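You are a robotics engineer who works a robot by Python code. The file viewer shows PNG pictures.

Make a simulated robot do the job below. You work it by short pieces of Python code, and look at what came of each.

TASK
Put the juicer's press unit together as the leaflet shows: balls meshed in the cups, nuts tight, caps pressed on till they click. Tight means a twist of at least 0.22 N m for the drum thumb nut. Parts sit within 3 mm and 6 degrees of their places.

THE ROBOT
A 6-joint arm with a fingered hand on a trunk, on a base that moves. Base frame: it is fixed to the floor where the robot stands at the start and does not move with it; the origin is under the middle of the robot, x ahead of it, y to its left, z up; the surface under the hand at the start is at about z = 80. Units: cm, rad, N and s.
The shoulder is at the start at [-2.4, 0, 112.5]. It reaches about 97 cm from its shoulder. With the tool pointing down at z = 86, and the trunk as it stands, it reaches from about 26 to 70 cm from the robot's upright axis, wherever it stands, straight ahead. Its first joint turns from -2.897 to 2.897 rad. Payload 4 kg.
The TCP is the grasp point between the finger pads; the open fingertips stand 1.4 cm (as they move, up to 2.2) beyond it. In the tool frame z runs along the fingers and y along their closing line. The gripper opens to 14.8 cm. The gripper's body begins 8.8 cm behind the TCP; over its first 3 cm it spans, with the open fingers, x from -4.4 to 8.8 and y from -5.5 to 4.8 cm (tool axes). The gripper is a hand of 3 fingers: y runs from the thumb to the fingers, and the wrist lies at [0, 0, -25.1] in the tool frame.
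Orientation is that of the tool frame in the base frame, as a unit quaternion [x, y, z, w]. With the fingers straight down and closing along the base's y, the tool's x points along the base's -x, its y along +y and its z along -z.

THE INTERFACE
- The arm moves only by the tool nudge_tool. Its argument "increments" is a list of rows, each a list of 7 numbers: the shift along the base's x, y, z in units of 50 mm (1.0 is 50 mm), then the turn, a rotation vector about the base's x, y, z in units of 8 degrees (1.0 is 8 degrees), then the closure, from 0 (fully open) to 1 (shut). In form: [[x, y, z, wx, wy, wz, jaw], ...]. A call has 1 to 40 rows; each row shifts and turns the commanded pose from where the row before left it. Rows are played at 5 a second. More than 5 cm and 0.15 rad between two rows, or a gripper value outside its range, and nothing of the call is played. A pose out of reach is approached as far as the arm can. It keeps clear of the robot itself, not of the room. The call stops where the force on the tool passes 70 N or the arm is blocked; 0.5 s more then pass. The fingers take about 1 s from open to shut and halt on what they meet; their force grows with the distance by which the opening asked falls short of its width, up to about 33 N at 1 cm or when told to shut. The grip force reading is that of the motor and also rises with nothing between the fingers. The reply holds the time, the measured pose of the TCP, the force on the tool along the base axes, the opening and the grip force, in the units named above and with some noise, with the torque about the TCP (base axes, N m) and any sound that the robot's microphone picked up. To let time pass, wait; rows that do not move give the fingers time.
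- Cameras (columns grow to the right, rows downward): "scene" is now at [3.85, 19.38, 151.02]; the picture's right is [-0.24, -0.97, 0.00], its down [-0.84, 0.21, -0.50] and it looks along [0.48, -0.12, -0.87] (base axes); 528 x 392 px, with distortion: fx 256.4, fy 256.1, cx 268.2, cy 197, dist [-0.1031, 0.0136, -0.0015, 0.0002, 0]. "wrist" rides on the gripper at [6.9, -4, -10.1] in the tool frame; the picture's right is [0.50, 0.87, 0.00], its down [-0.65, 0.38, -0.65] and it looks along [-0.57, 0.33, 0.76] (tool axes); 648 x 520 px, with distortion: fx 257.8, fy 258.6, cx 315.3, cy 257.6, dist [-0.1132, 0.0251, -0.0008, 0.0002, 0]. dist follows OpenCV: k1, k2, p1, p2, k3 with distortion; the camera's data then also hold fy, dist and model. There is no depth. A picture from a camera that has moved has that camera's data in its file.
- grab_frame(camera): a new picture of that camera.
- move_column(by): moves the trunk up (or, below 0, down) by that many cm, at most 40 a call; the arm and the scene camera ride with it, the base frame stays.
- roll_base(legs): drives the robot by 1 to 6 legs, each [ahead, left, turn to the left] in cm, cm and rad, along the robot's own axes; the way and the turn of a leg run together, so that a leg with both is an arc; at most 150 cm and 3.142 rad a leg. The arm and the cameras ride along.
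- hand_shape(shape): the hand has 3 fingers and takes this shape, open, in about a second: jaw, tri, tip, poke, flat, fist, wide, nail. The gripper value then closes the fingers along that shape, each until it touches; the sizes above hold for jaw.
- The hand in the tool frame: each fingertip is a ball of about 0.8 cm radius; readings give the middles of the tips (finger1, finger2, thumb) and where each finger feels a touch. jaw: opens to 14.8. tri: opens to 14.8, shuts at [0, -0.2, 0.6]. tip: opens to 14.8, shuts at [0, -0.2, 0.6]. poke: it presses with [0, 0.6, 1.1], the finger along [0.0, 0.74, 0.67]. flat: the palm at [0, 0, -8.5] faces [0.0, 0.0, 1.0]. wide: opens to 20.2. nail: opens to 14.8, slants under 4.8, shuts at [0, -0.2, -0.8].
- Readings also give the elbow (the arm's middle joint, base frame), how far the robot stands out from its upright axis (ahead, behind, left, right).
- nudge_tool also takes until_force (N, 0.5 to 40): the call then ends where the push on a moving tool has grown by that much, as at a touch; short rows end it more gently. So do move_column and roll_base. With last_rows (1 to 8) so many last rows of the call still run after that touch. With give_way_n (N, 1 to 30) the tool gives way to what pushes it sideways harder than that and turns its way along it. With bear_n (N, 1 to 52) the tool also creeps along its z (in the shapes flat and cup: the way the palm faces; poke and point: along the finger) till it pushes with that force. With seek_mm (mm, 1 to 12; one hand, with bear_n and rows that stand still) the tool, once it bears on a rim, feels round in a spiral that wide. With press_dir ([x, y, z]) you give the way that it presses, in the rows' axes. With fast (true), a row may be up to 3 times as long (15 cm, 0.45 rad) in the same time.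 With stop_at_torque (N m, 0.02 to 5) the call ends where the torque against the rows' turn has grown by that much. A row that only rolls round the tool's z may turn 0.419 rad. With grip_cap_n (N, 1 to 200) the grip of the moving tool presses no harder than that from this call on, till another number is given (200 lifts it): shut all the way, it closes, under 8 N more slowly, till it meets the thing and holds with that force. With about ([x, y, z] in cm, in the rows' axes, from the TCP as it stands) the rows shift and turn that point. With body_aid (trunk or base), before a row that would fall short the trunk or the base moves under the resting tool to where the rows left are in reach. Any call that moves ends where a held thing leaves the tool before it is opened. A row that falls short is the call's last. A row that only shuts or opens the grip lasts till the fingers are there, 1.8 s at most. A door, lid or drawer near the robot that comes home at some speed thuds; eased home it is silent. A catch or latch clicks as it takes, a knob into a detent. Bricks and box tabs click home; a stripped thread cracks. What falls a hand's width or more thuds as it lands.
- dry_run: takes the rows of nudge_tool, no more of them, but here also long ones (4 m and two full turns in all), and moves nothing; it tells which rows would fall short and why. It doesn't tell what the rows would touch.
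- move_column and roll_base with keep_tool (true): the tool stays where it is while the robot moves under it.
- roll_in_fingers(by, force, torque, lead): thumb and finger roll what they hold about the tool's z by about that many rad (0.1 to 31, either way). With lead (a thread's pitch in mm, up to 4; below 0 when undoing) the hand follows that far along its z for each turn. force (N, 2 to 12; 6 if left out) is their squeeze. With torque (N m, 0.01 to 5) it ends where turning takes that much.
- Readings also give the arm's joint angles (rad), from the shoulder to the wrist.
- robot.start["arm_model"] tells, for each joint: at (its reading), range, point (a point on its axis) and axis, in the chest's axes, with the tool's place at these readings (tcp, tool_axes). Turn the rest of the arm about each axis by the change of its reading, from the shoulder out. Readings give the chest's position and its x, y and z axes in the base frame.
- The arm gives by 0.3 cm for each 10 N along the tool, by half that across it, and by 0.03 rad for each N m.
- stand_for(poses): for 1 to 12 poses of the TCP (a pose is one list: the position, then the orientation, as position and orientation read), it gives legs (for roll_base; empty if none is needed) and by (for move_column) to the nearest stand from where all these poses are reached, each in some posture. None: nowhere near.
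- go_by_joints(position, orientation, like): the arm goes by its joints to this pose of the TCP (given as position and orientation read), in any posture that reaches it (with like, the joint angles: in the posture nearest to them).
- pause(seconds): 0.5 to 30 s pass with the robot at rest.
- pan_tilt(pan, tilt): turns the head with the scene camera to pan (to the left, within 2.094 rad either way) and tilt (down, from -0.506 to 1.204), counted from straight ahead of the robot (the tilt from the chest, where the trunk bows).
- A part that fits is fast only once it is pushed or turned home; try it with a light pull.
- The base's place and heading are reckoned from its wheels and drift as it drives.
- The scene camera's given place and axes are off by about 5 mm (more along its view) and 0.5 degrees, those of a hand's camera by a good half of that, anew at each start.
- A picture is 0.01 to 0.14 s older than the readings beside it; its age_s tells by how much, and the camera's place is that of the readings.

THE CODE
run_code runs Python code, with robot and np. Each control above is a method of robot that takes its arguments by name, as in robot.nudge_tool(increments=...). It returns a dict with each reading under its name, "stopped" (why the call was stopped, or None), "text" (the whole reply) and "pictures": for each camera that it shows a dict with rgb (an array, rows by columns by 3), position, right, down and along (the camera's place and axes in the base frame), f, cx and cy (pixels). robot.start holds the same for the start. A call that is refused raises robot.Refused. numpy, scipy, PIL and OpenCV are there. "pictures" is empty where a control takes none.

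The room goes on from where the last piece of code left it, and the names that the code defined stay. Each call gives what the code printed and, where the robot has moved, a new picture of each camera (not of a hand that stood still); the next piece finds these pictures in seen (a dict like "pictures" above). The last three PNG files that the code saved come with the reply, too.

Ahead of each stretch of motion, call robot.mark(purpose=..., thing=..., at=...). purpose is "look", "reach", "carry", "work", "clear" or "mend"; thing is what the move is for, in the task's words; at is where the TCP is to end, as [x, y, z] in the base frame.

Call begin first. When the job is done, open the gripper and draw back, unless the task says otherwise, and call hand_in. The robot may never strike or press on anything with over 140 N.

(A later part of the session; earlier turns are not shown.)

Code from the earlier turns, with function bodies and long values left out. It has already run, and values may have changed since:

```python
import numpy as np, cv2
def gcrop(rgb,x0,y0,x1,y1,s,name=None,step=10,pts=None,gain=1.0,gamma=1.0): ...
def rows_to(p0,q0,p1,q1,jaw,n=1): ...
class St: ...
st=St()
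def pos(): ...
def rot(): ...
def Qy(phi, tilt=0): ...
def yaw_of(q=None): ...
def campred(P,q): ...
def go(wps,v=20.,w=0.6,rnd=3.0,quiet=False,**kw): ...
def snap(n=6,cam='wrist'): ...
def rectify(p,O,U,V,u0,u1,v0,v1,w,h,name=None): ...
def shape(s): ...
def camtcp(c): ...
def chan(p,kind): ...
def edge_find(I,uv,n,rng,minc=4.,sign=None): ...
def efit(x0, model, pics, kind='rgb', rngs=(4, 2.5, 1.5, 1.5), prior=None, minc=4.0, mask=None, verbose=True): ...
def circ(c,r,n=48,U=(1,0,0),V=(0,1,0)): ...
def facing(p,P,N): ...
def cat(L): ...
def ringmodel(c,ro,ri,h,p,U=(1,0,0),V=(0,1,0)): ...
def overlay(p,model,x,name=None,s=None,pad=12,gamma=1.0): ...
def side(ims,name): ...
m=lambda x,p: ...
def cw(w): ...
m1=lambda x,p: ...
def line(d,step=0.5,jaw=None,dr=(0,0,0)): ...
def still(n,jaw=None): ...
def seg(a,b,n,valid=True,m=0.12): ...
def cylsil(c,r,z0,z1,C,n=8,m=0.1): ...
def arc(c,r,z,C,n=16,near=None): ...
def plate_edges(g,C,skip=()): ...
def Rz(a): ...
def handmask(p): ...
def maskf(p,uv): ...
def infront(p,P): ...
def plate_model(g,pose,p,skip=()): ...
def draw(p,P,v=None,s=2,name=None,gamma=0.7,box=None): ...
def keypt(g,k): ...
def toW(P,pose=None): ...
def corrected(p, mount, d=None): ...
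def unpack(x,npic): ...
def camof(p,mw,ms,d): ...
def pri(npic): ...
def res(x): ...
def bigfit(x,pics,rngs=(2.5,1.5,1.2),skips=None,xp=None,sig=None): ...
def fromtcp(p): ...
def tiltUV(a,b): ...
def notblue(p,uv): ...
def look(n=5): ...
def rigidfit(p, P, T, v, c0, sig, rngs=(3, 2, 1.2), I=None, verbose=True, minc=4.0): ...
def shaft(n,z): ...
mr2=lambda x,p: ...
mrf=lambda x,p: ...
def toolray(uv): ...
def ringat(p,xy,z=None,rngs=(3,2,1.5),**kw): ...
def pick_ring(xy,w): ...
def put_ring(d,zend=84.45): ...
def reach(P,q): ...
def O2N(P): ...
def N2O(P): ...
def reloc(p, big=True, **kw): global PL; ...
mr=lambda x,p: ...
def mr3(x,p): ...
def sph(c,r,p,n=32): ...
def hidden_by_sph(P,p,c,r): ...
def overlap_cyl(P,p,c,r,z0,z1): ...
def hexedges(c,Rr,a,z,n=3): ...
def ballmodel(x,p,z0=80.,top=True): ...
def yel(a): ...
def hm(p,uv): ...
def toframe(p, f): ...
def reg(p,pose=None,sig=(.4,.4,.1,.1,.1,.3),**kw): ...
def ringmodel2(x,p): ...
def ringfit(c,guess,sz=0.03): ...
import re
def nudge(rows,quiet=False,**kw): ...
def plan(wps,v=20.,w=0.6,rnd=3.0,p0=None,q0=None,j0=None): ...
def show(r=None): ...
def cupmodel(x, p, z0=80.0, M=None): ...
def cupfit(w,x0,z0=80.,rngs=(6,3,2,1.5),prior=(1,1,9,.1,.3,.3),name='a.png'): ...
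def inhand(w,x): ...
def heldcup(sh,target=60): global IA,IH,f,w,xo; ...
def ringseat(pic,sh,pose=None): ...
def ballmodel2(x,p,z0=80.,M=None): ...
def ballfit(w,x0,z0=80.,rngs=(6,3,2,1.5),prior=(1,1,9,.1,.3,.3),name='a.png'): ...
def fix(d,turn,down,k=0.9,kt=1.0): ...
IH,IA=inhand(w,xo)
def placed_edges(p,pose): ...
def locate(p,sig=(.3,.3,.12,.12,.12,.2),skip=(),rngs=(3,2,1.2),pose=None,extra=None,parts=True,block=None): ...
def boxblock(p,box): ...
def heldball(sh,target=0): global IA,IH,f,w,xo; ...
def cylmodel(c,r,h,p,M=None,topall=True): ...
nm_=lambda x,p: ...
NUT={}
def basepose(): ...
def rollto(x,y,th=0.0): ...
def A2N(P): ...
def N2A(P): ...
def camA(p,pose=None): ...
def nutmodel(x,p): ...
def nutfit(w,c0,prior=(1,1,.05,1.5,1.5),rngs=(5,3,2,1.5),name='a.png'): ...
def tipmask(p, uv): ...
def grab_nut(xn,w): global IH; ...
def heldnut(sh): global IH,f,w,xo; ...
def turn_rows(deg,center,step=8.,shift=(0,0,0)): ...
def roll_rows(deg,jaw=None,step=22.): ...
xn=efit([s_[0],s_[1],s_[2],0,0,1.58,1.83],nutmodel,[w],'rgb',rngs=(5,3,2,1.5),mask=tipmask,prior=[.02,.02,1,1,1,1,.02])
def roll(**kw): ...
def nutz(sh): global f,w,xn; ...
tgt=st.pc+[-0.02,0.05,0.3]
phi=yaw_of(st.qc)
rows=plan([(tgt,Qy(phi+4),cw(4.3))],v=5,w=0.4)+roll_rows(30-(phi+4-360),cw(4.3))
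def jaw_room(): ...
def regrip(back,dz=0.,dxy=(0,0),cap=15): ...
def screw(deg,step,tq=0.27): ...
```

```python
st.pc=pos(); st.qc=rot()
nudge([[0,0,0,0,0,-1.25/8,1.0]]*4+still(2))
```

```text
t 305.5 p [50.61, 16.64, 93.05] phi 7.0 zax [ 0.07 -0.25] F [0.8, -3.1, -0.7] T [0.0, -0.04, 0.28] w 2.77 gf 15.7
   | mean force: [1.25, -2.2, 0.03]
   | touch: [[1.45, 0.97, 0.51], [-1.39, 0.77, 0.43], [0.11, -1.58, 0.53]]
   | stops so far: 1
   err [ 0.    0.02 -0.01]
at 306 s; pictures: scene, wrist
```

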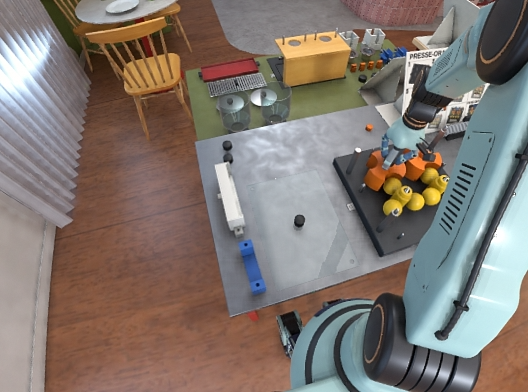

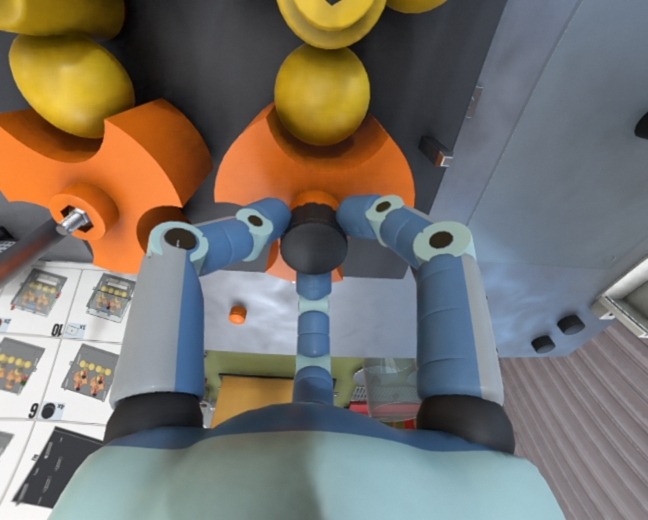

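```python
nudge([[0,0,0,0,0,-1/8,1.0]]*2+still(1))
robot.mark(purpose='clear',thing='thumb nut 2',at=[50.6,16.7,98])
p0=st.pc.copy()
nudge(still(2,cw(4.6))+plan([(p0+[0,0,5],Qy(8))],v=15,j0=cw(4.6)),quiet=True)
w=look(); f=reloc(w,False); Wm=w
c=A2N([*NUT['N4'],0]); q=Qy(15)
robot.mark(purpose='reach',thing='thumb nut 4',at=[c[0],c[1],81.8])
rows=plan([([55,28,99],None),([c[0]-3,c[1]-3,94],q,cw(4.9)),([c[0],c[1],89],q),([c[0],c[1],84.6],q)],v=23,rnd=2.5)
t=robot.dry_run(increments=rows)['text']; print(t); assert t.startswith('every')
nudge(rows)
def tablenut(c):
    global w,xn
    w=look(); z=79.95+0.5*(w['tcp'][2]-st.pc[2])
    xn=efit([c[0],c[1],z,0,0,1.6,1.83],nutmodel,[w],'rgb',rngs=(8,4,2,1.5),mask=hm,prior=[1,1,.001,.001,.001,1,.02]); overlay(w,nutmodel,xn,'a.png',gamma=0.6); print('nut-tcp',xn[:3]-w['tcp'])
tablenut(c)
```

```text
t 306.2 p [50.6, 16.62, 93.05] phi 5.3 zax [ 0.04 -0.36] F [0.8, -0.6, 0.7] T [-0.02, -0.02, 0.3] w 2.77 gf 15.1
   | touch: [[1.46, 0.85, 0.42], [-1.39, 0.82, 0.52], [0.1, -1.57, 0.51]]
   | stops so far: 1
   err [-0.01  0.   -0.01]
rigid [-0.05 -0.11 -0.07 -0.07 -0.    0.11] sd [0.01 0.01 0.01 0.05 0.06 0.03] n 394 med 0.34 inl 0.70
PL [45.85  9.64  3.46] dz -0.06
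every row is in reach
fingertips at the last pose, as now bent (base frame): [[74.5, 64.4, 84.0], [79.9, 62.9, 84.0], [75.9, 59.0, 84.0]]
t 312.0 p [76.81, 62.31, 84.41] phi 14.7 zax [-0.21  0.14] F [-0.1, -0.5, -0.7] T [-0.01, -0.05, -0.03] w 5.13 gf 0.0
   | stops so far: 1
   err [ 0.02  0.35 -0.19]
fit [77.247, 62.252, 79.855, -0.0, 0.0, 1.588, 1.837] n 62 med|r| 0.29 inl 0.73
nut-tcp [ 0.44 -0.06 -4.55]
at 312 s; pictures: scene, wrist, a.png
```

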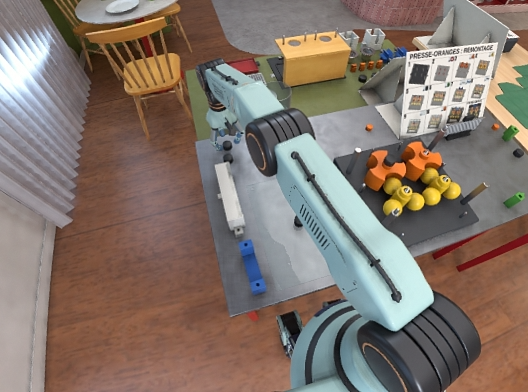

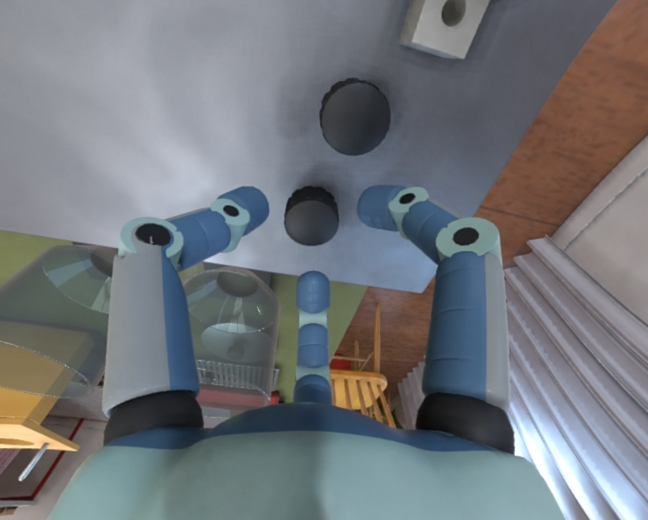

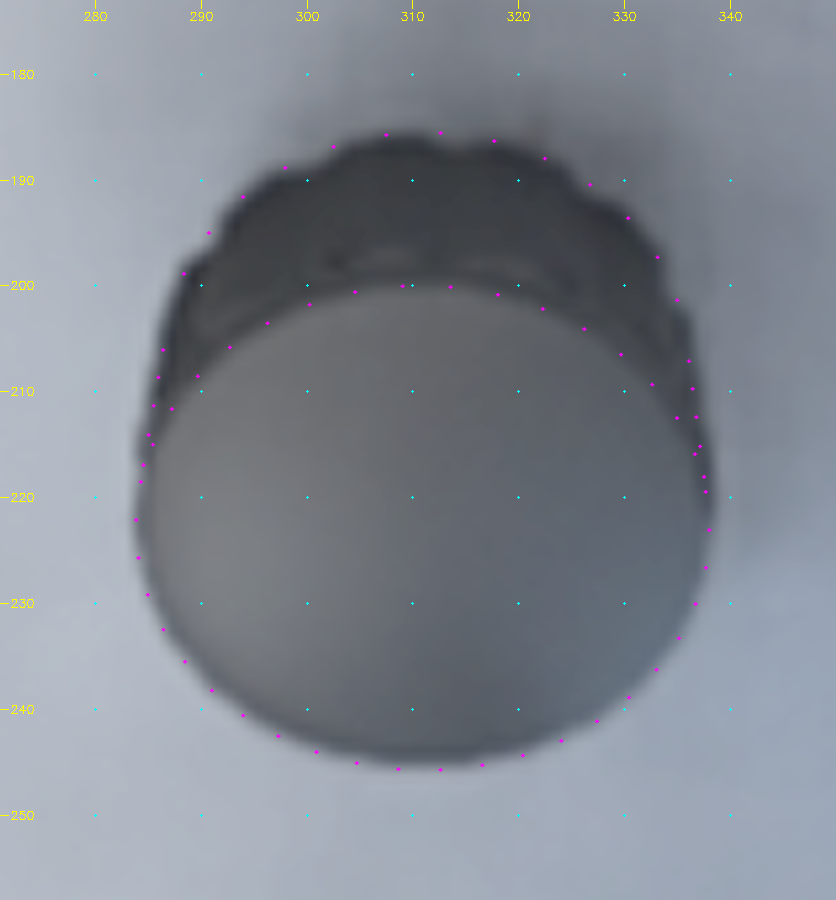

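```python
def nutfit(w,c0,prior=(1,1,.001,1.0,1.0,.05),rngs=(5,3,2,1.5),name='a.png'):
    m=lambda x,p: nutmodel(np.r_[x,1.8],p)
    x=efit(np.r_[c0,0,0,1.61],m,[w],'rgb',rngs=rngs,mask=tipmask,prior=prior,minc=3); overlay(w,m,x,name,gamma=0.6); return x[:5]
def grab_nut(xn,w):
    global IH
    d=xn[:3]-w['tcp']
    go([(st.pc+[d[0]*0.9,d[1]*0.9,-0.9],None),(st.pc+[d[0]*0.9,d[1]*0.9,d[2]+1.65],None,cw(4.4))],v=7,rnd=0.4,quiet=True)
    nudge(still(3,1.0),grip_cap_n=13)
    hz=0.5*(pos()[2]-79.95)+0.5*1.65
    w2=look(3); x=nutfit(w2,w2['tcp']-[0,0,hz]); IH=w2['q'].inv().apply(x[:3]-w2['tcp']); print('in hand',IH,st.r['fingertips'])
grab_nut(xn,w)
assert 2.5<st.r['grip_width']<3.5
q=Qy(30); c=toW(shaft('RR',0))-q.apply(IH)
robot.mark(purpose='carry',thing='thumb nut 4',at=[c[0],c[1],93.5])
p0=st.pc.copy()
go([(p0+[0,0,4],None),([73,54,95],None),([57,22,99.5],q),([c[0],c[1]+2,99],q),([c[0],c[1],97.5],q),([c[0],c[1],93.5+IH[2]],q)],v=23,rnd=2)
d=heldnut('RR')
```

```text
t 315.2 p [77.21, 62.11, 81.75] phi 14.7 zax [-0.08  0.24] F [0.1, 0.1, 0.0] T [0.01, 0.0, 0.03] w 2.89 gf 11.4
   | mean force: [0.12, 0.04, 0.15]
   | touch: [[1.44, 0.83, 0.49], [-1.73, 0.75, 0.63], [0.11, -1.5, 0.44]]
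   | stops so far: 1
   err [0.03 0.2  0.05]
fit [77.216, 62.138, 80.025, -0.208, 0.331, 1.603] n 30 med|r| 0.12 inl 0.93
in hand [-0.    0.02  1.73] [[1.91, 0.94, 0.55], [-2.16, 1.12, 0.55], [0.02, -1.99, 0.53]]
t 319.6 p [51.49, 3.52, 95.27] phi 29.9 zax [0. 0.] F [-0.5, 0.0, -0.6] T [-0.03, 0.01, -0.03] w 2.83 gf 12.9
   | touch: [[1.32, 0.82, 0.64], [-1.66, 0.98, 0.64], [0.09, -1.49, 0.45]]
   | stops so far: 1
   err [0.14 0.38 0.04]
rigid [ 0.03  0.16 -0.03 -0.02  0.05  0.11] sd [0.01 0.01 0.01 0.05 0.06 0.03] n 333 med 0.36 inl 0.68
fit [51.534, 3.534, 93.545, -1.575, -0.55, 1.599] n 28 med|r| 0.09 inl 0.93
inhand [-0.04  0.01  1.73] stud-nut [-0.16 -0.21] bottom z 93.57
at 320 s; pictures: scene, wrist, a.png
```

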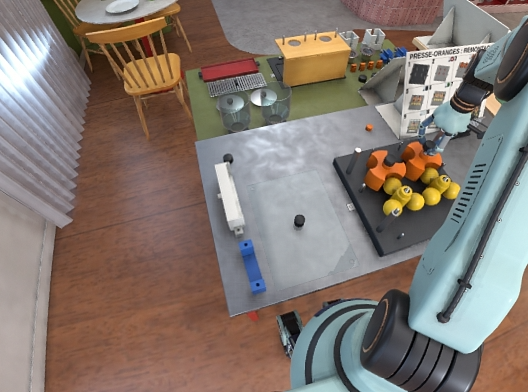

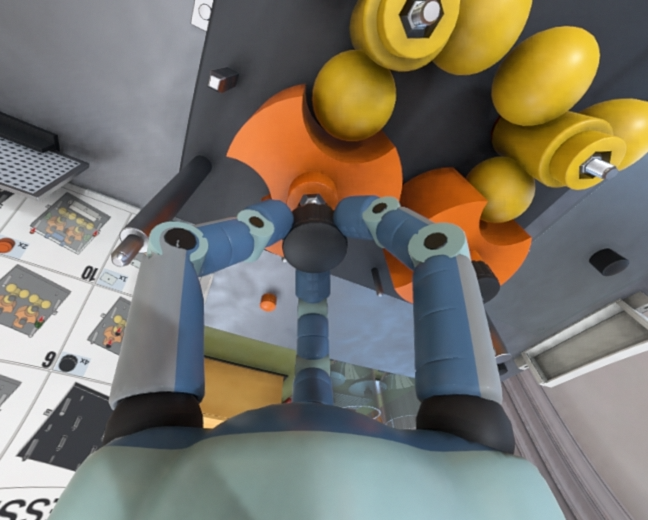

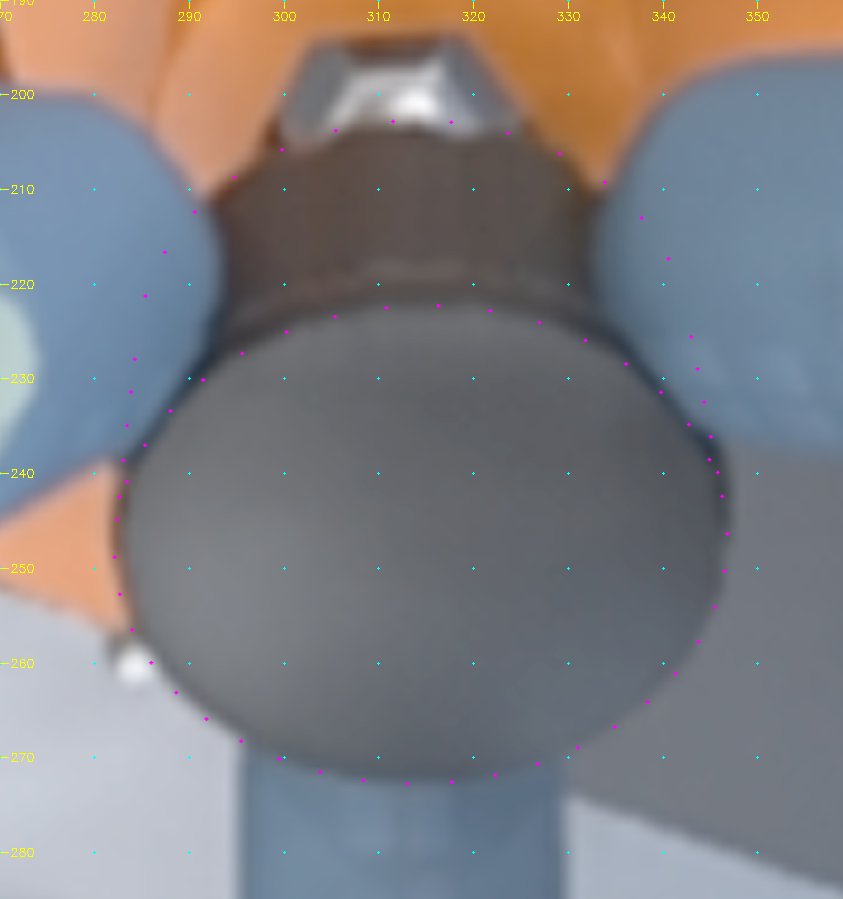

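```python
st.pc=st.pc+[0.05,0.25,0]
nudge(fix(d,0,0.2,0.9,0)+line([0,0,-0.35],0.4),quiet=True)
d=heldnut('RR')
nudge(fix(d,0,0.05,0.8,0)+line([0,0,-1.5],0.15),until_force=3.5)
d=heldnut('RR')
```

```text
rigid [ 0.18 -0.01 -0.15 -0.05  0.03  0.12] sd [0.01 0.01 0.01 0.05 0.06 0.03] n 316 med 0.36 inl 0.71
fit [51.434, 3.204, 92.805, -1.612, -0.574, 1.598] n 29 med|r| 0.11 inl 0.93
inhand [-0.04  0.01  1.73] stud-nut [ 0.09 -0.05] bottom z 92.96
t 321.7 p [51.5, 3.17, 94.71] phi 29.9 zax [0. 0.] F [-0.2, 1.0, 0.1] T [0.0, 0.04, 0.0] w 2.82 gf 13.2
   | touch: [[1.46, 0.79, 0.57], [-1.64, 0.92, 0.58], [0.11, -1.47, 0.51]]
   | stops so far: 1
   | stopped in row 4: the force on the tool changed by as much as was asked; the commanded pose now lies on the row's line, as far along as the tool got
   err [0.18 0.01 0.  ]
rigid [ 0.19  0.05  0.09 -0.02  0.06  0.12] sd [0.01 0.01 0.01 0.05 0.06 0.03] n 317 med 0.36 inl 0.69
fit [51.557, 3.198, 92.985, -1.192, 0.068, 1.605] n 29 med|r| 0.07 inl 0.97
inhand [-0.06  0.03  1.73] stud-nut [-0.02  0.01] bottom z 92.89
at 322 s; pictures: scene, wrist, a.png
```

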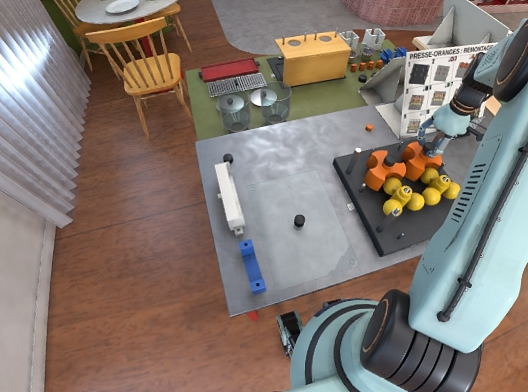

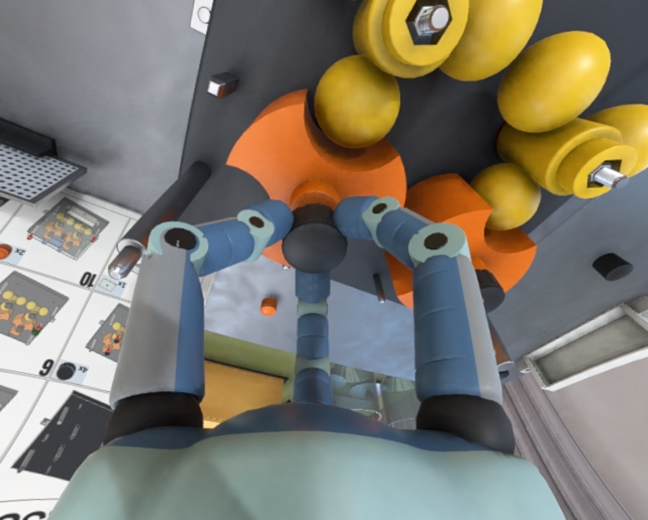

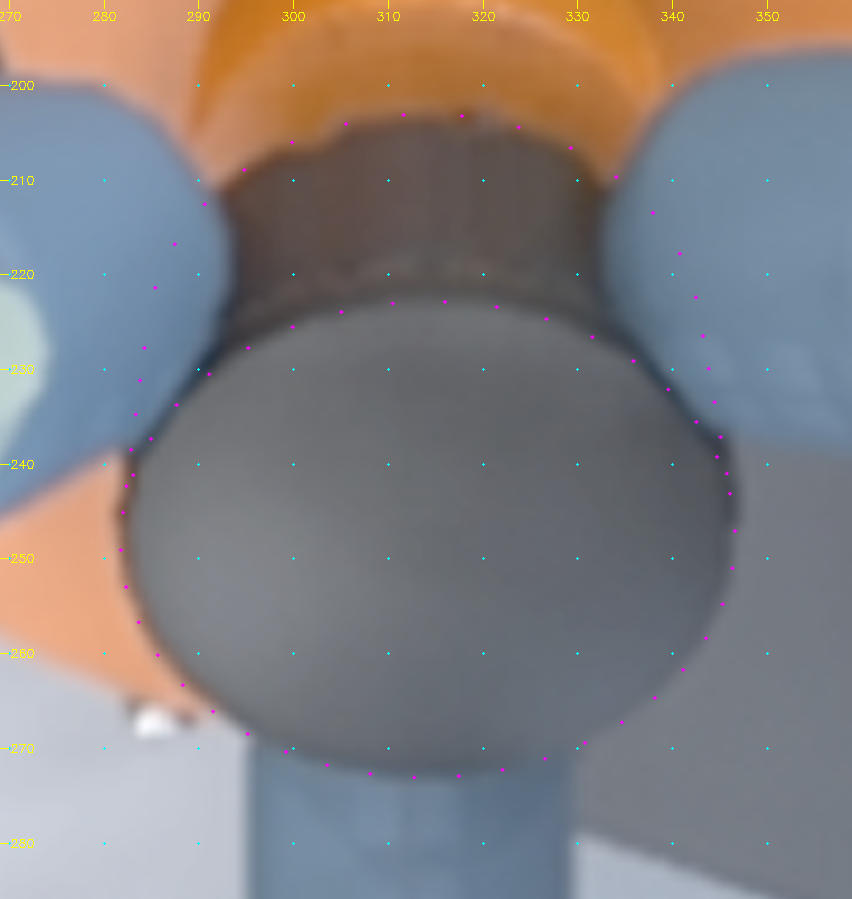

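```python
u=np.array([np.cos(np.radians(30)),np.sin(np.radians(30)),0]); z0=pos()[2]
nudge(line(-0.08*u,0.3),quiet=True)
nudge(still(6),bear_n=5,seek_mm=2)
print(pos()[2]-z0)
d=heldnut('RR')
```

```text
t 340.0 p [51.28, 3.02, 93.93] phi 29.9 zax [0.   0.11] F [0.4, 1.8, -1.1] T [0.05, 0.03, -0.01] w 2.94 gf 10.2
   | mean force: [-0.04, -0.73, 3.08]
   | touch: [[1.4, 0.73, 0.51], [-1.59, 0.92, 0.44], [0.01, -1.53, 0.49]]
   | the tool went since the first touch: [0.04, -0.05, 0.01]
   | stops so far: 1
   err [0. 0. 0.]
-0.7799999999999869
rigid [0.09 0.01 0.06 0.   0.03 0.1 ] sd [0.01 0.01 0.01 0.05 0.06 0.03] n 304 med 0.33 inl 0.73
fit [51.276, 3.075, 92.205, -0.674, 0.682, 1.61] n 30 med|r| 0.09 inl 0.97
inhand [0.   0.05 1.73] stud-nut [0.16 0.1 ] bottom z 92.15
at 340 s; pictures: scene, wrist, a.png
```

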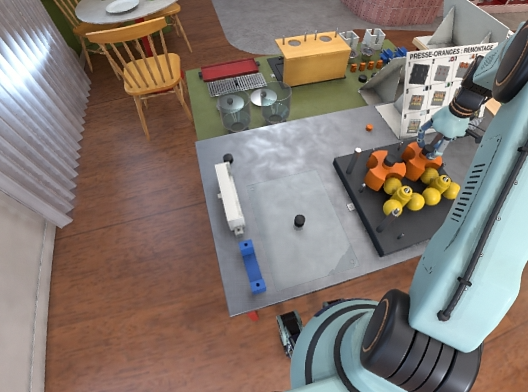

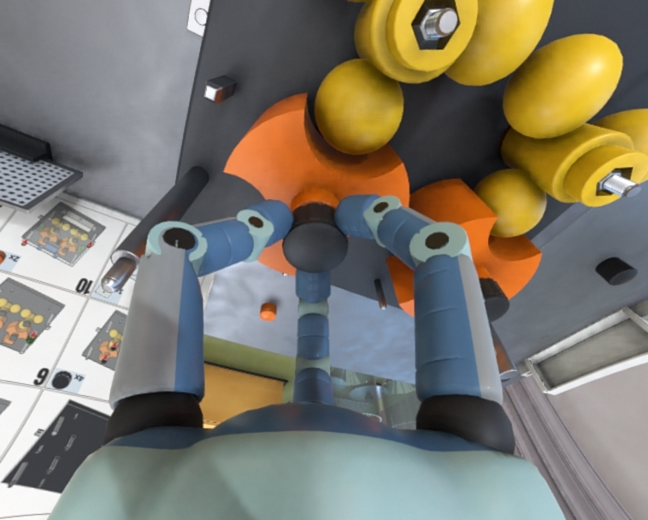

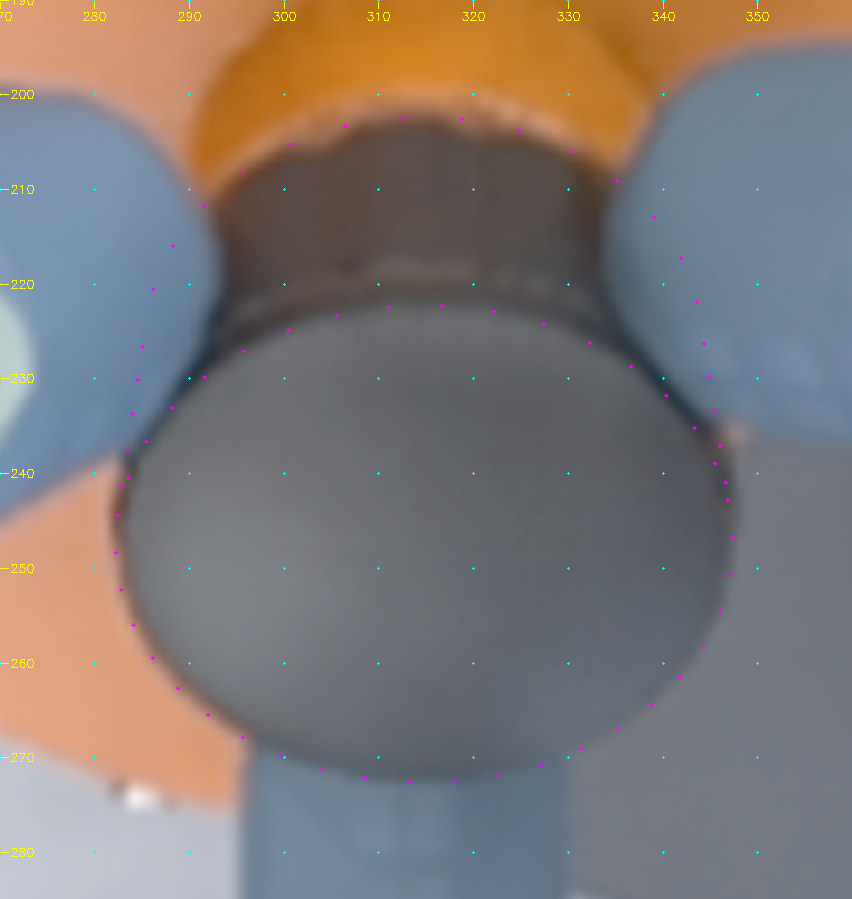

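```python
robot.mark(purpose='work',thing='thumb nut 4',at=[51.4,3.2,93.1])
s_=f(shaft('RR',92)); dd=s_-w['tcp']; print(dd,st.r['joint angles'])
def room():
    j=st.r['joint angles'][6]; return np.degrees(2.93-j),np.degrees(j+2.93)
def spin(deg,step=22.,tq=0.2,**kw):
    ph=yaw_of(); r=nudge(roll_rows(-deg,1.0,step),stop_at_torque=tq,quiet=True,**kw)
    t=(ph-yaw_of())%360; st.turned+=t; print('   turned %.0f total %.0f'%(t,st.turned),'z',pos()[2],'F',r['contact_force'],'T',r['wrist_torque'],r['stopped']); 
    if r['stopped']: st.pc=pos(); st.qc=rot()
    return r
st.turned=0
regrip(room()[1]-3,dz=-0.4,dxy=dd[:2],cap=12); show()
spin(room()[0]-3,step=18,bear_n=2)
nutz('RR')
```

```text
[ 0.15  0.15 -1.87] [0.768, 0.667, 0.0, 1.461, 0.117, 0.922, -2.388]
t 343.7 p [51.31, 3.06, 93.52] phi 57.9 zax [0. 0.] F [0.3, 1.0, 0.2] T [0.0, -0.01, 0.02] w 2.98 gf 8.2
   | mean force: [0.08, -0.06, -0.25]
   | touch: [[1.4, 0.8, 0.62], [-1.63, 0.89, 0.5], [0.08, -1.62, 0.59]]
   | stops so far: 1
   turned 330 total 330 z 93.45 F [0.4, -0.4, 0.7] T [-0.01, -0.05, 0.01] None
rigid [-0.01  0.11  0.09 -0.09 -0.06 -0.12] sd [0.01 0.   0.01 0.04 0.05 0.02] n 333 med 0.31 inl 0.68
stud-tcp [ 0.02  0.15 -1.66]
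fit [51.408, 3.271, 91.83, -1.049, -0.631, 1.642, 1.843] n 34 med|r| 0.24 inl 0.85
nut bottom 91.76
at 348 s; pictures: scene, wrist, a.png
```

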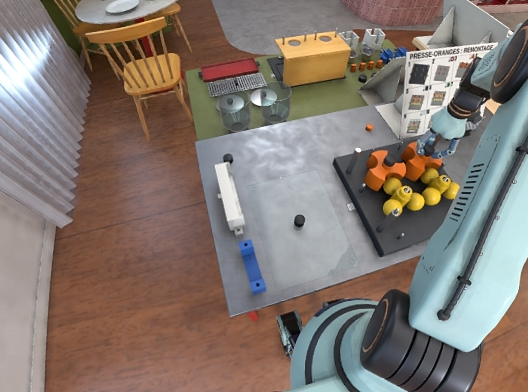

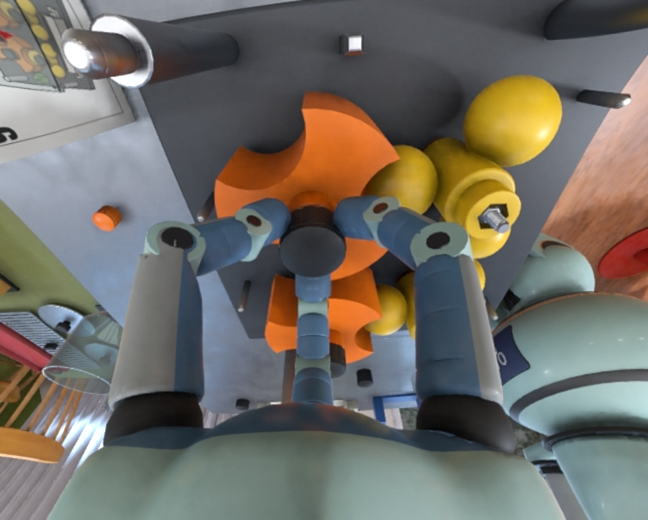

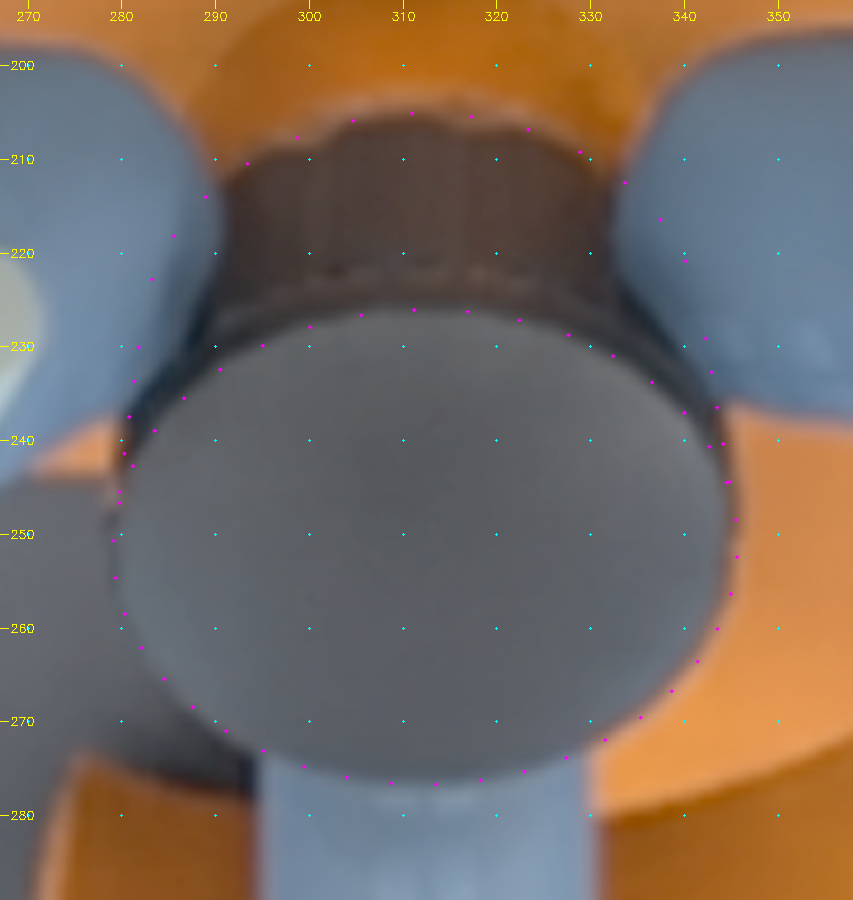

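```python
def finish(tq=0.29):
    # after a torque stop: ease on until the twist at rest reads about tq
    st.pc=pos(); st.qc=rot()
    for i in range(4):
        T=st.r['wrist_torque'][2]
        if T>=tq-0.01 and i>0: break
        a=float(np.clip((tq+0.01-T)/0.02,1.5,7)); n=int(np.ceil(a/1.5))
        nudge([[0,0,0,0,0,-a/n/8,1.0]]*n+still(1),quiet=True); print('   +%.1f deg T'%a,st.r['wrist_torque'],st.r['text'].split('\n')[-1][:60])
def run_down(fast=1290):
    while st.turned<fast-60:
        regrip(room()[1]-3,dz=-0.11,cap=12)
        r=spin(min(room()[0]-3,fast-st.turned),step=22)
        if r['stopped']: return True
    return False
stopped=run_down(); nutz('RR')
if not stopped:
    regrip(room()[1]-3,dz=-0.1,cap=15)
    r=screw(280,7)
    if r['stopped']: finish()
print(st.turned)
```

```text
turned 331 total 660 z 93.12 F [-0.6, 2.6, 0.3] T [0.04, 0.03, 0.01] None
   turned 330 total 990 z 92.99 F [-0.3, 2.2, 0.3] T [0.0, 0.04, 0.04] None
   turned 299 total 1290 z 92.99 F [-1.0, 2.8, -0.4] T [0.05, 0.01, 0.0] None
rigid [-0.01  0.02  0.14 -0.02  0.12  0.03] sd [0.01 0.01 0.01 0.05 0.05 0.03] n 364 med 0.37 inl 0.72
stud-tcp [ 0.03  0.22 -1.16]
fit [51.316, 3.18, 91.543, -0.241, -0.118, 1.631, 1.85] n 36 med|r| 0.15 inl 0.94
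nut bottom 91.40
t 394.3 p [51.47, 3.12, 93.0] phi 137.8 zax [-0.09  0.07] F [3.5, -2.8, 0.0] T [0.0, 0.02, 0.03] w 2.2 gf 14.8
   | touch: [[1.42, 0.35, 0.5], [-1.21, 1.4, 0.48], [-0.1, -1.55, 0.56]]
   | stops so far: 1
   err [ 0.04 -0.05  0.08]
   turned 280
1570.3684489219868
at 394 s; pictures: scene, wrist, a.png
```

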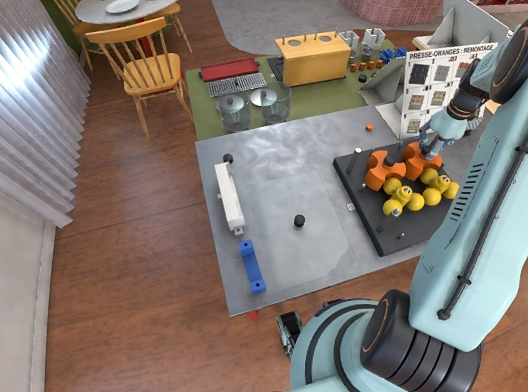

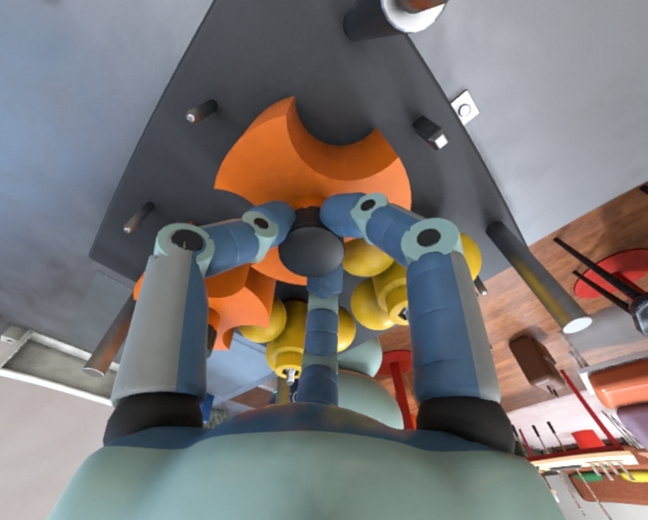

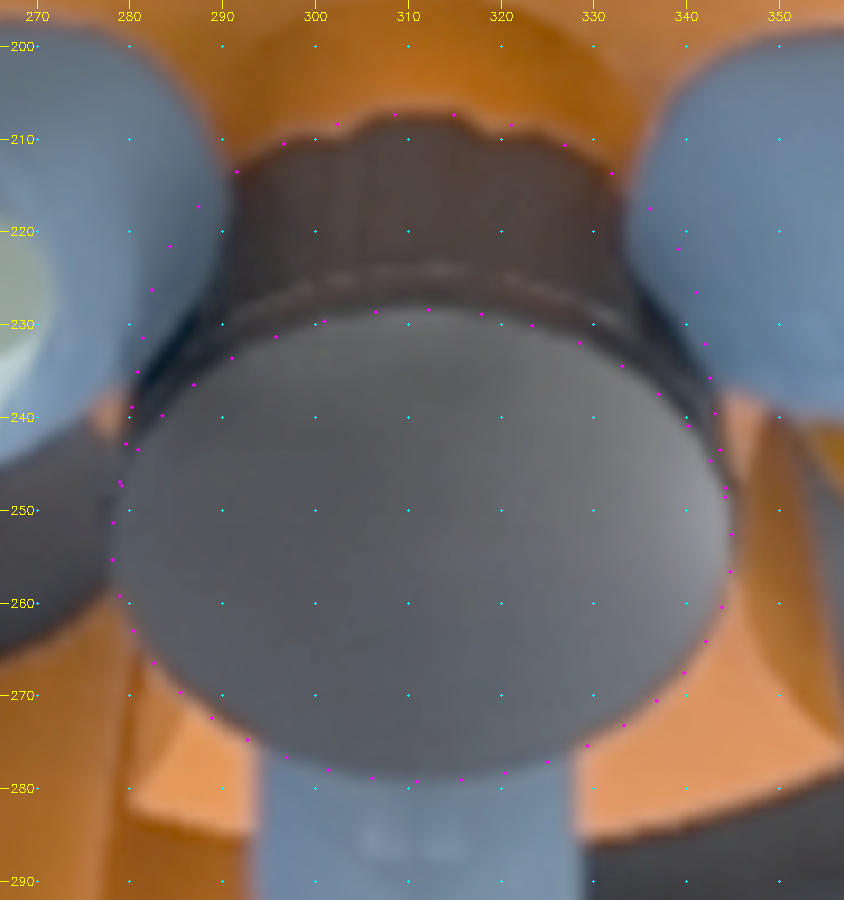

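```python
print(st.r['fingertips']); nutz('RR'); dd=f(shaft('RR',92))-w['tcp']
regrip(room()[1]-3,dz=0.0,dxy=0.7*dd[:2],cap=15); show()
r=screw(280,7)
if r['stopped']: finish()
print(st.turned)
```

```text
[[1.71, 0.27, 0.42], [-1.28, 1.48, 0.52], [0.01, -1.83, 0.56]]
rigid [ 0.01  0.21 -0.02 -0.11 -0.09 -0.12] sd [0.01 0.01 0.01 0.05 0.06 0.04] n 327 med 0.41 inl 0.67
stud-tcp [-0.11  0.25 -1.32]
fit [51.372, 3.381, 91.321, -0.36, 0.277, 1.625, 1.841] n 21 med|r| 0.13 inl 0.95
nut bottom 91.37
t 400.0 p [51.01, 3.32, 93.2] phi 58.2 zax [0.11 0.03] F [-8.7, 0.4, 7.8] T [-0.05, 0.22, -0.07] w 2.97 gf 12.4
   | mean force: [-1.37, 0.52, 2.0]
   | stops so far: 1
t 403.2 p [51.02, 3.67, 92.9] phi 3.8 zax [-0.69 -0.43] F [-6.9, 7.8, -0.7] T [-0.11, -0.07, -0.06] w 2.62 gf 14.8
   | touch: [[1.04, 0.3, 0.36], [-0.74, 1.35, 0.31], [0.04, -1.82, 0.53]]
   | stops so far: 1
   | stopped in row 9: the torque grew by the amount asked; the commanded pose is now the measured one
   err [-0.34  0.32  0.  ]
   turned 54
   +7.0 deg T [-0.44, 0.09, -0.01] stops so far: 1
   +7.0 deg T [-0.37, 0.19, 0.1] stops so far: 1
   +7.0 deg T [0.06, 0.04, -0.05] stops so far: 1
   +7.0 deg T [0.07, 0.14, 0.09] stops so far: 1
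1624.8433478171037
at 409 s; pictures: scene, wrist, a.png
```

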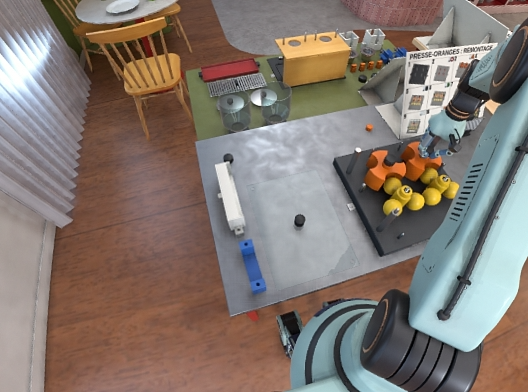

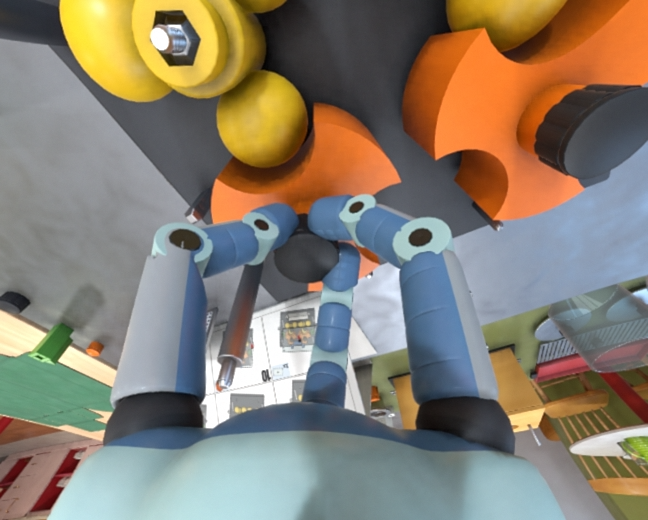

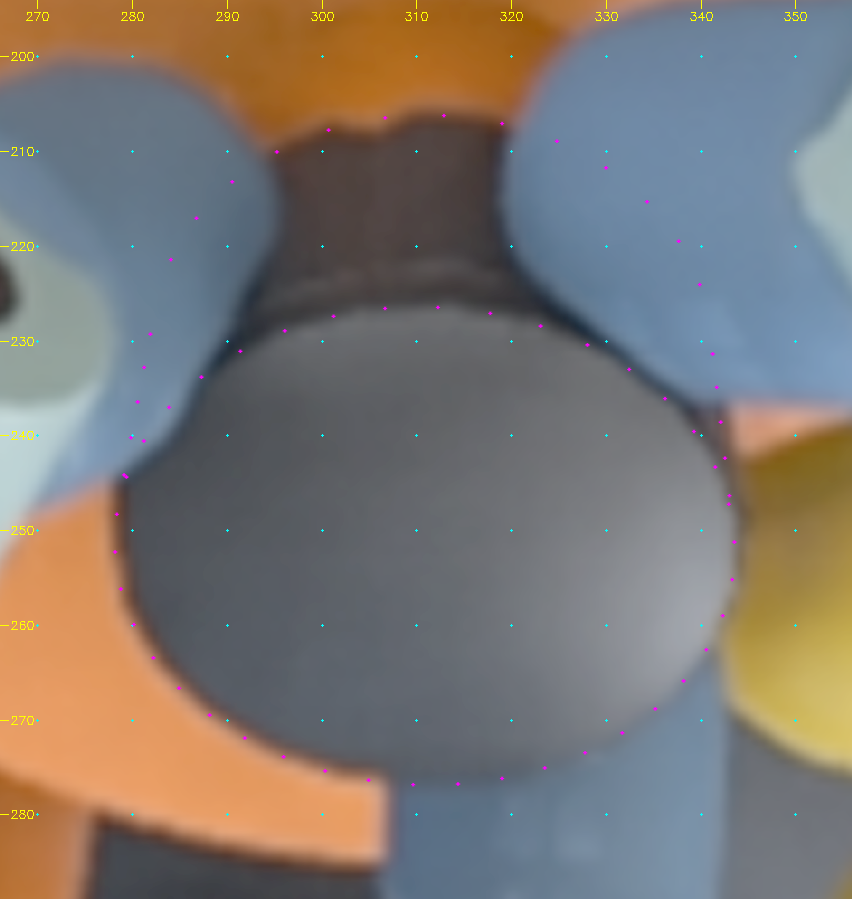

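```python
print(st.r['text'])
robot.mark(purpose='mend',thing='thumb nut 4',at=[51.4,3.3,93.1])
nudge(still(3,cw(5.0))); print(st.r['fingertips'])
nutz('RR')
```

```text
time_s: 408.8
position: [50.98, 3.77, 92.95]
orientation: [0.455, 0.89, 0.0, -0.008]
contact_force: [-7.2, 10.5, 1.0]
wrist_torque: [0.07, 0.14, 0.09]
grip_width: 2.14
grip_force: 15.1
shape: tip
fingertips: [[1.26, -0.21, 0.16], [0.0, 1.81, 0.2], [-0.02, -1.66, 0.54]]
touch: [[1.02, 0.02, 0.9], [0.07, 1.54, 0.63], [-0.12, -1.5, 0.39]]
joint angles: [0.759, 0.677, 0.0, 1.473, 0.112, 0.915, -1.438]
elbow: [30.96, 24.44, 136.61]
joints allow a turn about the tool's z of: [4.363, -1.571]
trunk travel left (down, up): [-27.5, 4.2]
robot x, y, heading: [10.6, 42.55, 0.016]
stands out: [46.1, 27.8, 34.9, 45.4]
chest position: [5.06, 42.55, 112.88]
chest axes: [[0.9912, 0.0139, -0.1315], [-0.0142, 0.9999, -0.0011], [0.1314, 0.003, 0.9913]]
head pan, tilt: [-0.239, 1.051]
stops so far: 1
t 412.2 p [50.76, 3.85, 92.8] phi -24.3 zax [-0.67 -0.04] F [-0.1, -0.4, 0.2] T [-0.01, 0.03, -0.02] w 5.32 gf 0.0
   | mean force: [0.06, 0.55, 0.08]
   | stops so far: 1
   err [-0.26  0.18 -0.1 ]
[[2.97, 1.66, 0.59], [-2.99, 1.74, 0.64], [-0.02, -3.42, 0.62]]
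rigid [-0.11 -0.   -0.16 -0.12 -0.02 -0.21] sd [0.01 0.01 0.01 0.05 0.06 0.03] n 253 med 0.30 inl 0.70
stud-tcp [ 0.47 -0.69 -1.26]
fit [51.232, 3.155, 91.307, 1.169, 1.974, 1.665, 1.769] n 58 med|r| 0.19 inl 0.81
nut bottom 91.48
at 412 s; pictures: scene, wrist, a.png
```

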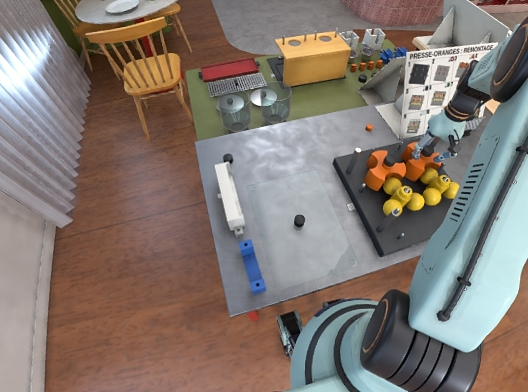

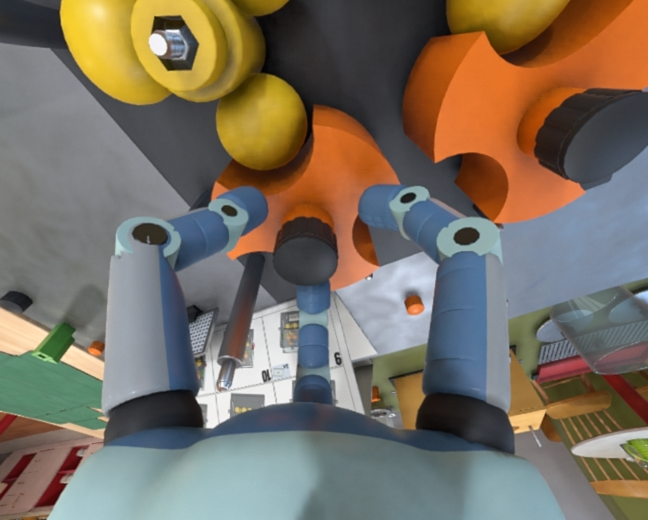

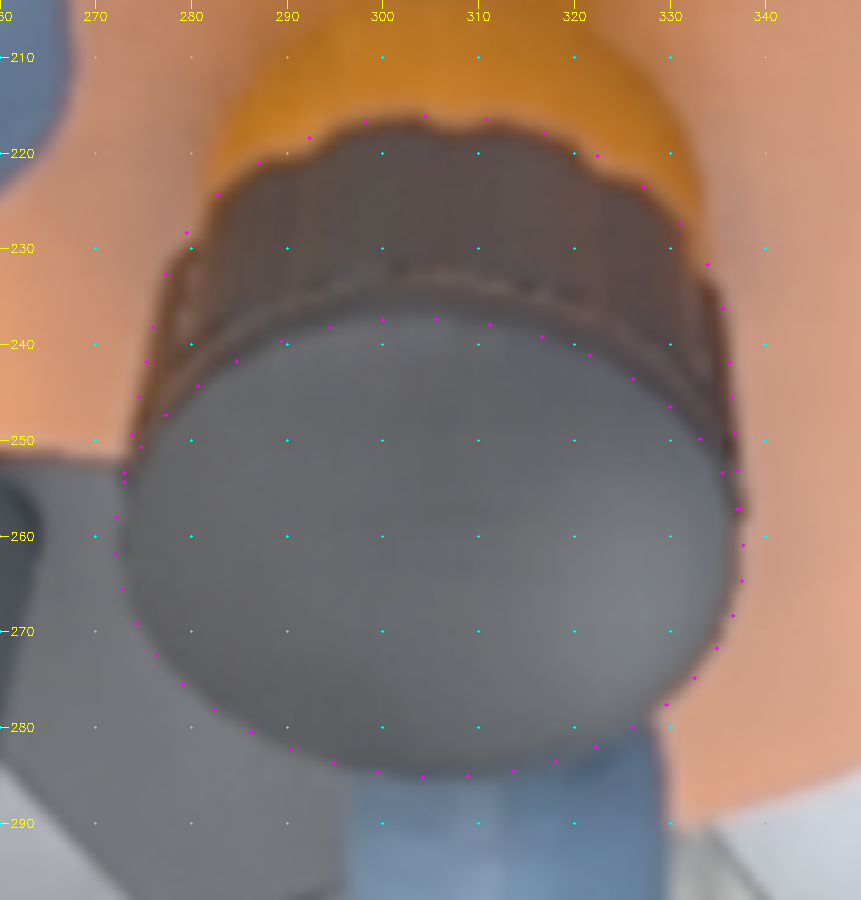

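```python
dd=f(shaft('RR',92))-w['tcp']
st.pc=pos(); st.qc=rot()
tgt=st.pc+[dd[0],dd[1],0.2]
nudge(plan([(tgt,Qy(yaw_of()+5),cw(4.6))],v=5,w=0.4)+roll_rows(70,cw(4.6)))
nutz('RR'); dd=f(shaft('RR',92))-w['tcp']
robot.mark(purpose='work',thing='thumb nut 4',at=[51.3,3.2,93.0])
nudge(line([0.8*dd[0],0.8*dd[1],0],0.3)+still(5,1.0),grip_cap_n=15); print(st.r['fingertips'])
```

```text
t 414.2 p [51.76, 2.77, 93.24] phi 51.1 zax [-0.08  0.45] F [0.8, 0.1, -0.4] T [-0.01, -0.04, 0.01] w 4.76 gf 0.0
   | stops so far: 1
   err [ 0.53 -0.39  0.24]
rigid [ 0.07  0.07  0.14 -0.07  0.07  0.11] sd [0.01 0.01 0.01 0.04 0.05 0.02] n 366 med 0.34 inl 0.70
stud-tcp [-0.34  0.46 -1.4 ]
fit [51.428, 3.228, 91.519, -1.603, 0.409, 1.662, 1.811] n 56 med|r| 0.32 inl 0.75
nut bottom 91.38
t 417.0 p [51.48, 3.01, 93.19] phi 50.9 zax [0.01 0.58] F [-1.9, 1.9, 0.8] T [0.03, 0.09, -0.04] w 2.75 gf 15.5
   | mean force: [-1.69, 0.99, -0.06]
   | touch: [[1.61, 0.89, 0.65], [-1.4, 0.85, 0.67], [0.06, -1.43, 0.5]]
   | stops so far: 1
   err [ 0.52 -0.52  0.19]
[[1.96, 1.15, 0.56], [-1.83, 1.03, 0.66], [-0.03, -2.04, 0.47]]
at 417 s; pictures: scene, wrist, a.png
```

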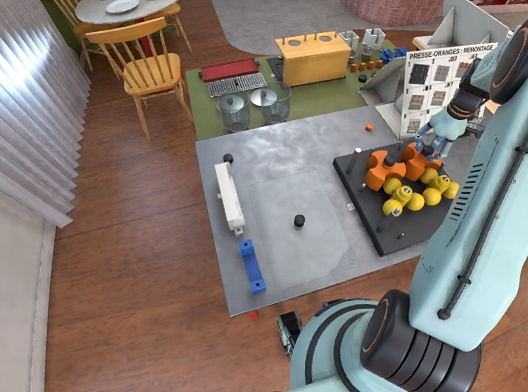

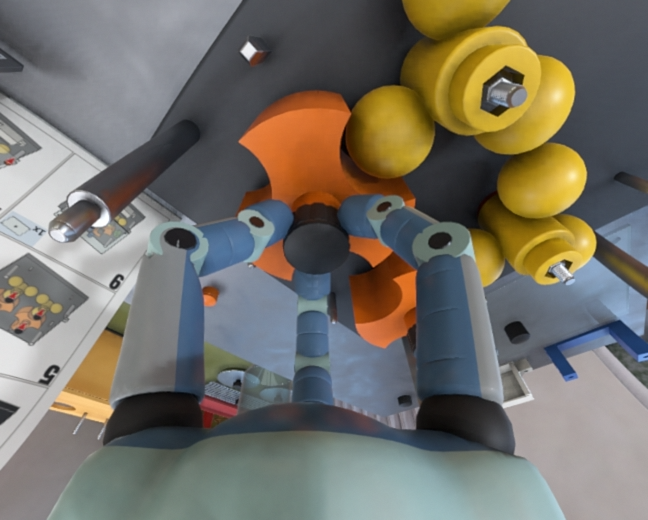

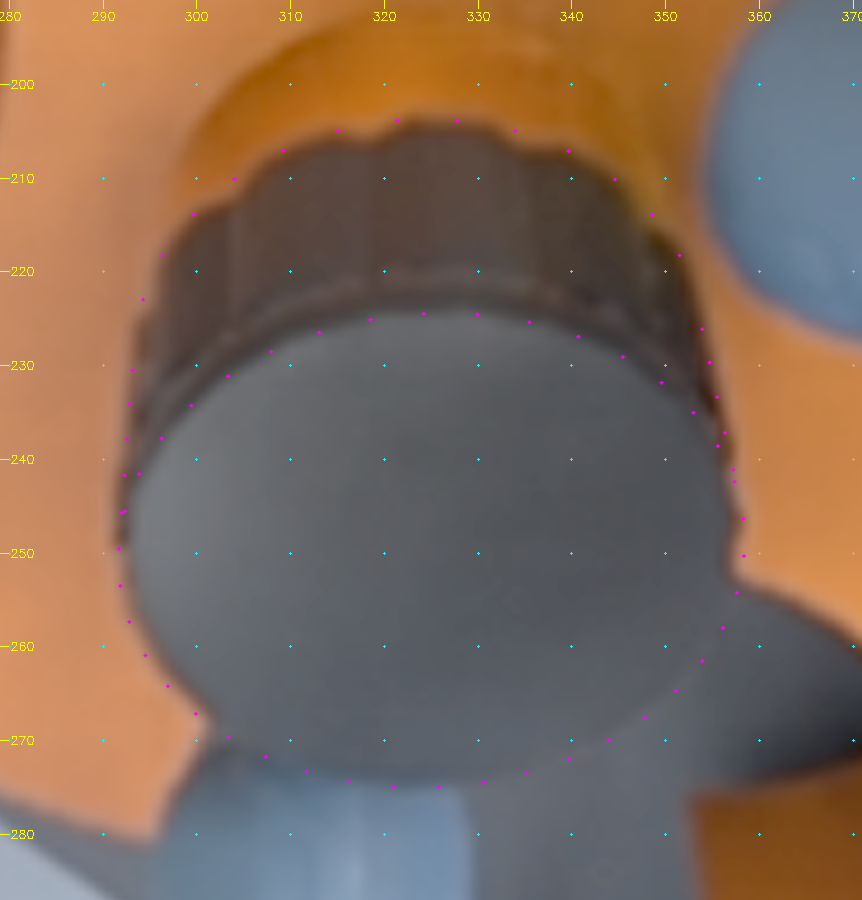

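```python
st.pc=pos(); st.qc=rot()
nudge(line([-0.07,0.08,0],0.3,dr=(-0.4,0,0)),quiet=True)
r=screw(150,6); print(r['fingertips'])
```

```text
t 418.8 p [51.66, 3.12, 93.06] phi 33.4 zax [-0.12  0.11] F [-0.2, 0.0, 0.0] T [0.02, 0.04, 0.34] w 2.69 gf 15.3
   | touch: [[1.85, 0.56, 0.62], [-1.14, 1.02, 0.66], [0.06, -1.45, 0.54]]
   | stops so far: 1
   | stopped in row 4: the torque grew by the amount asked; the commanded pose is now the measured one
   err [0.25 0.03 0.  ]
   turned 17
[[2.29, 0.69, 0.55], [-1.5, 1.34, 0.62], [-0.03, -2.04, 0.47]]
at 419 s; pictures: scene, wrist
```

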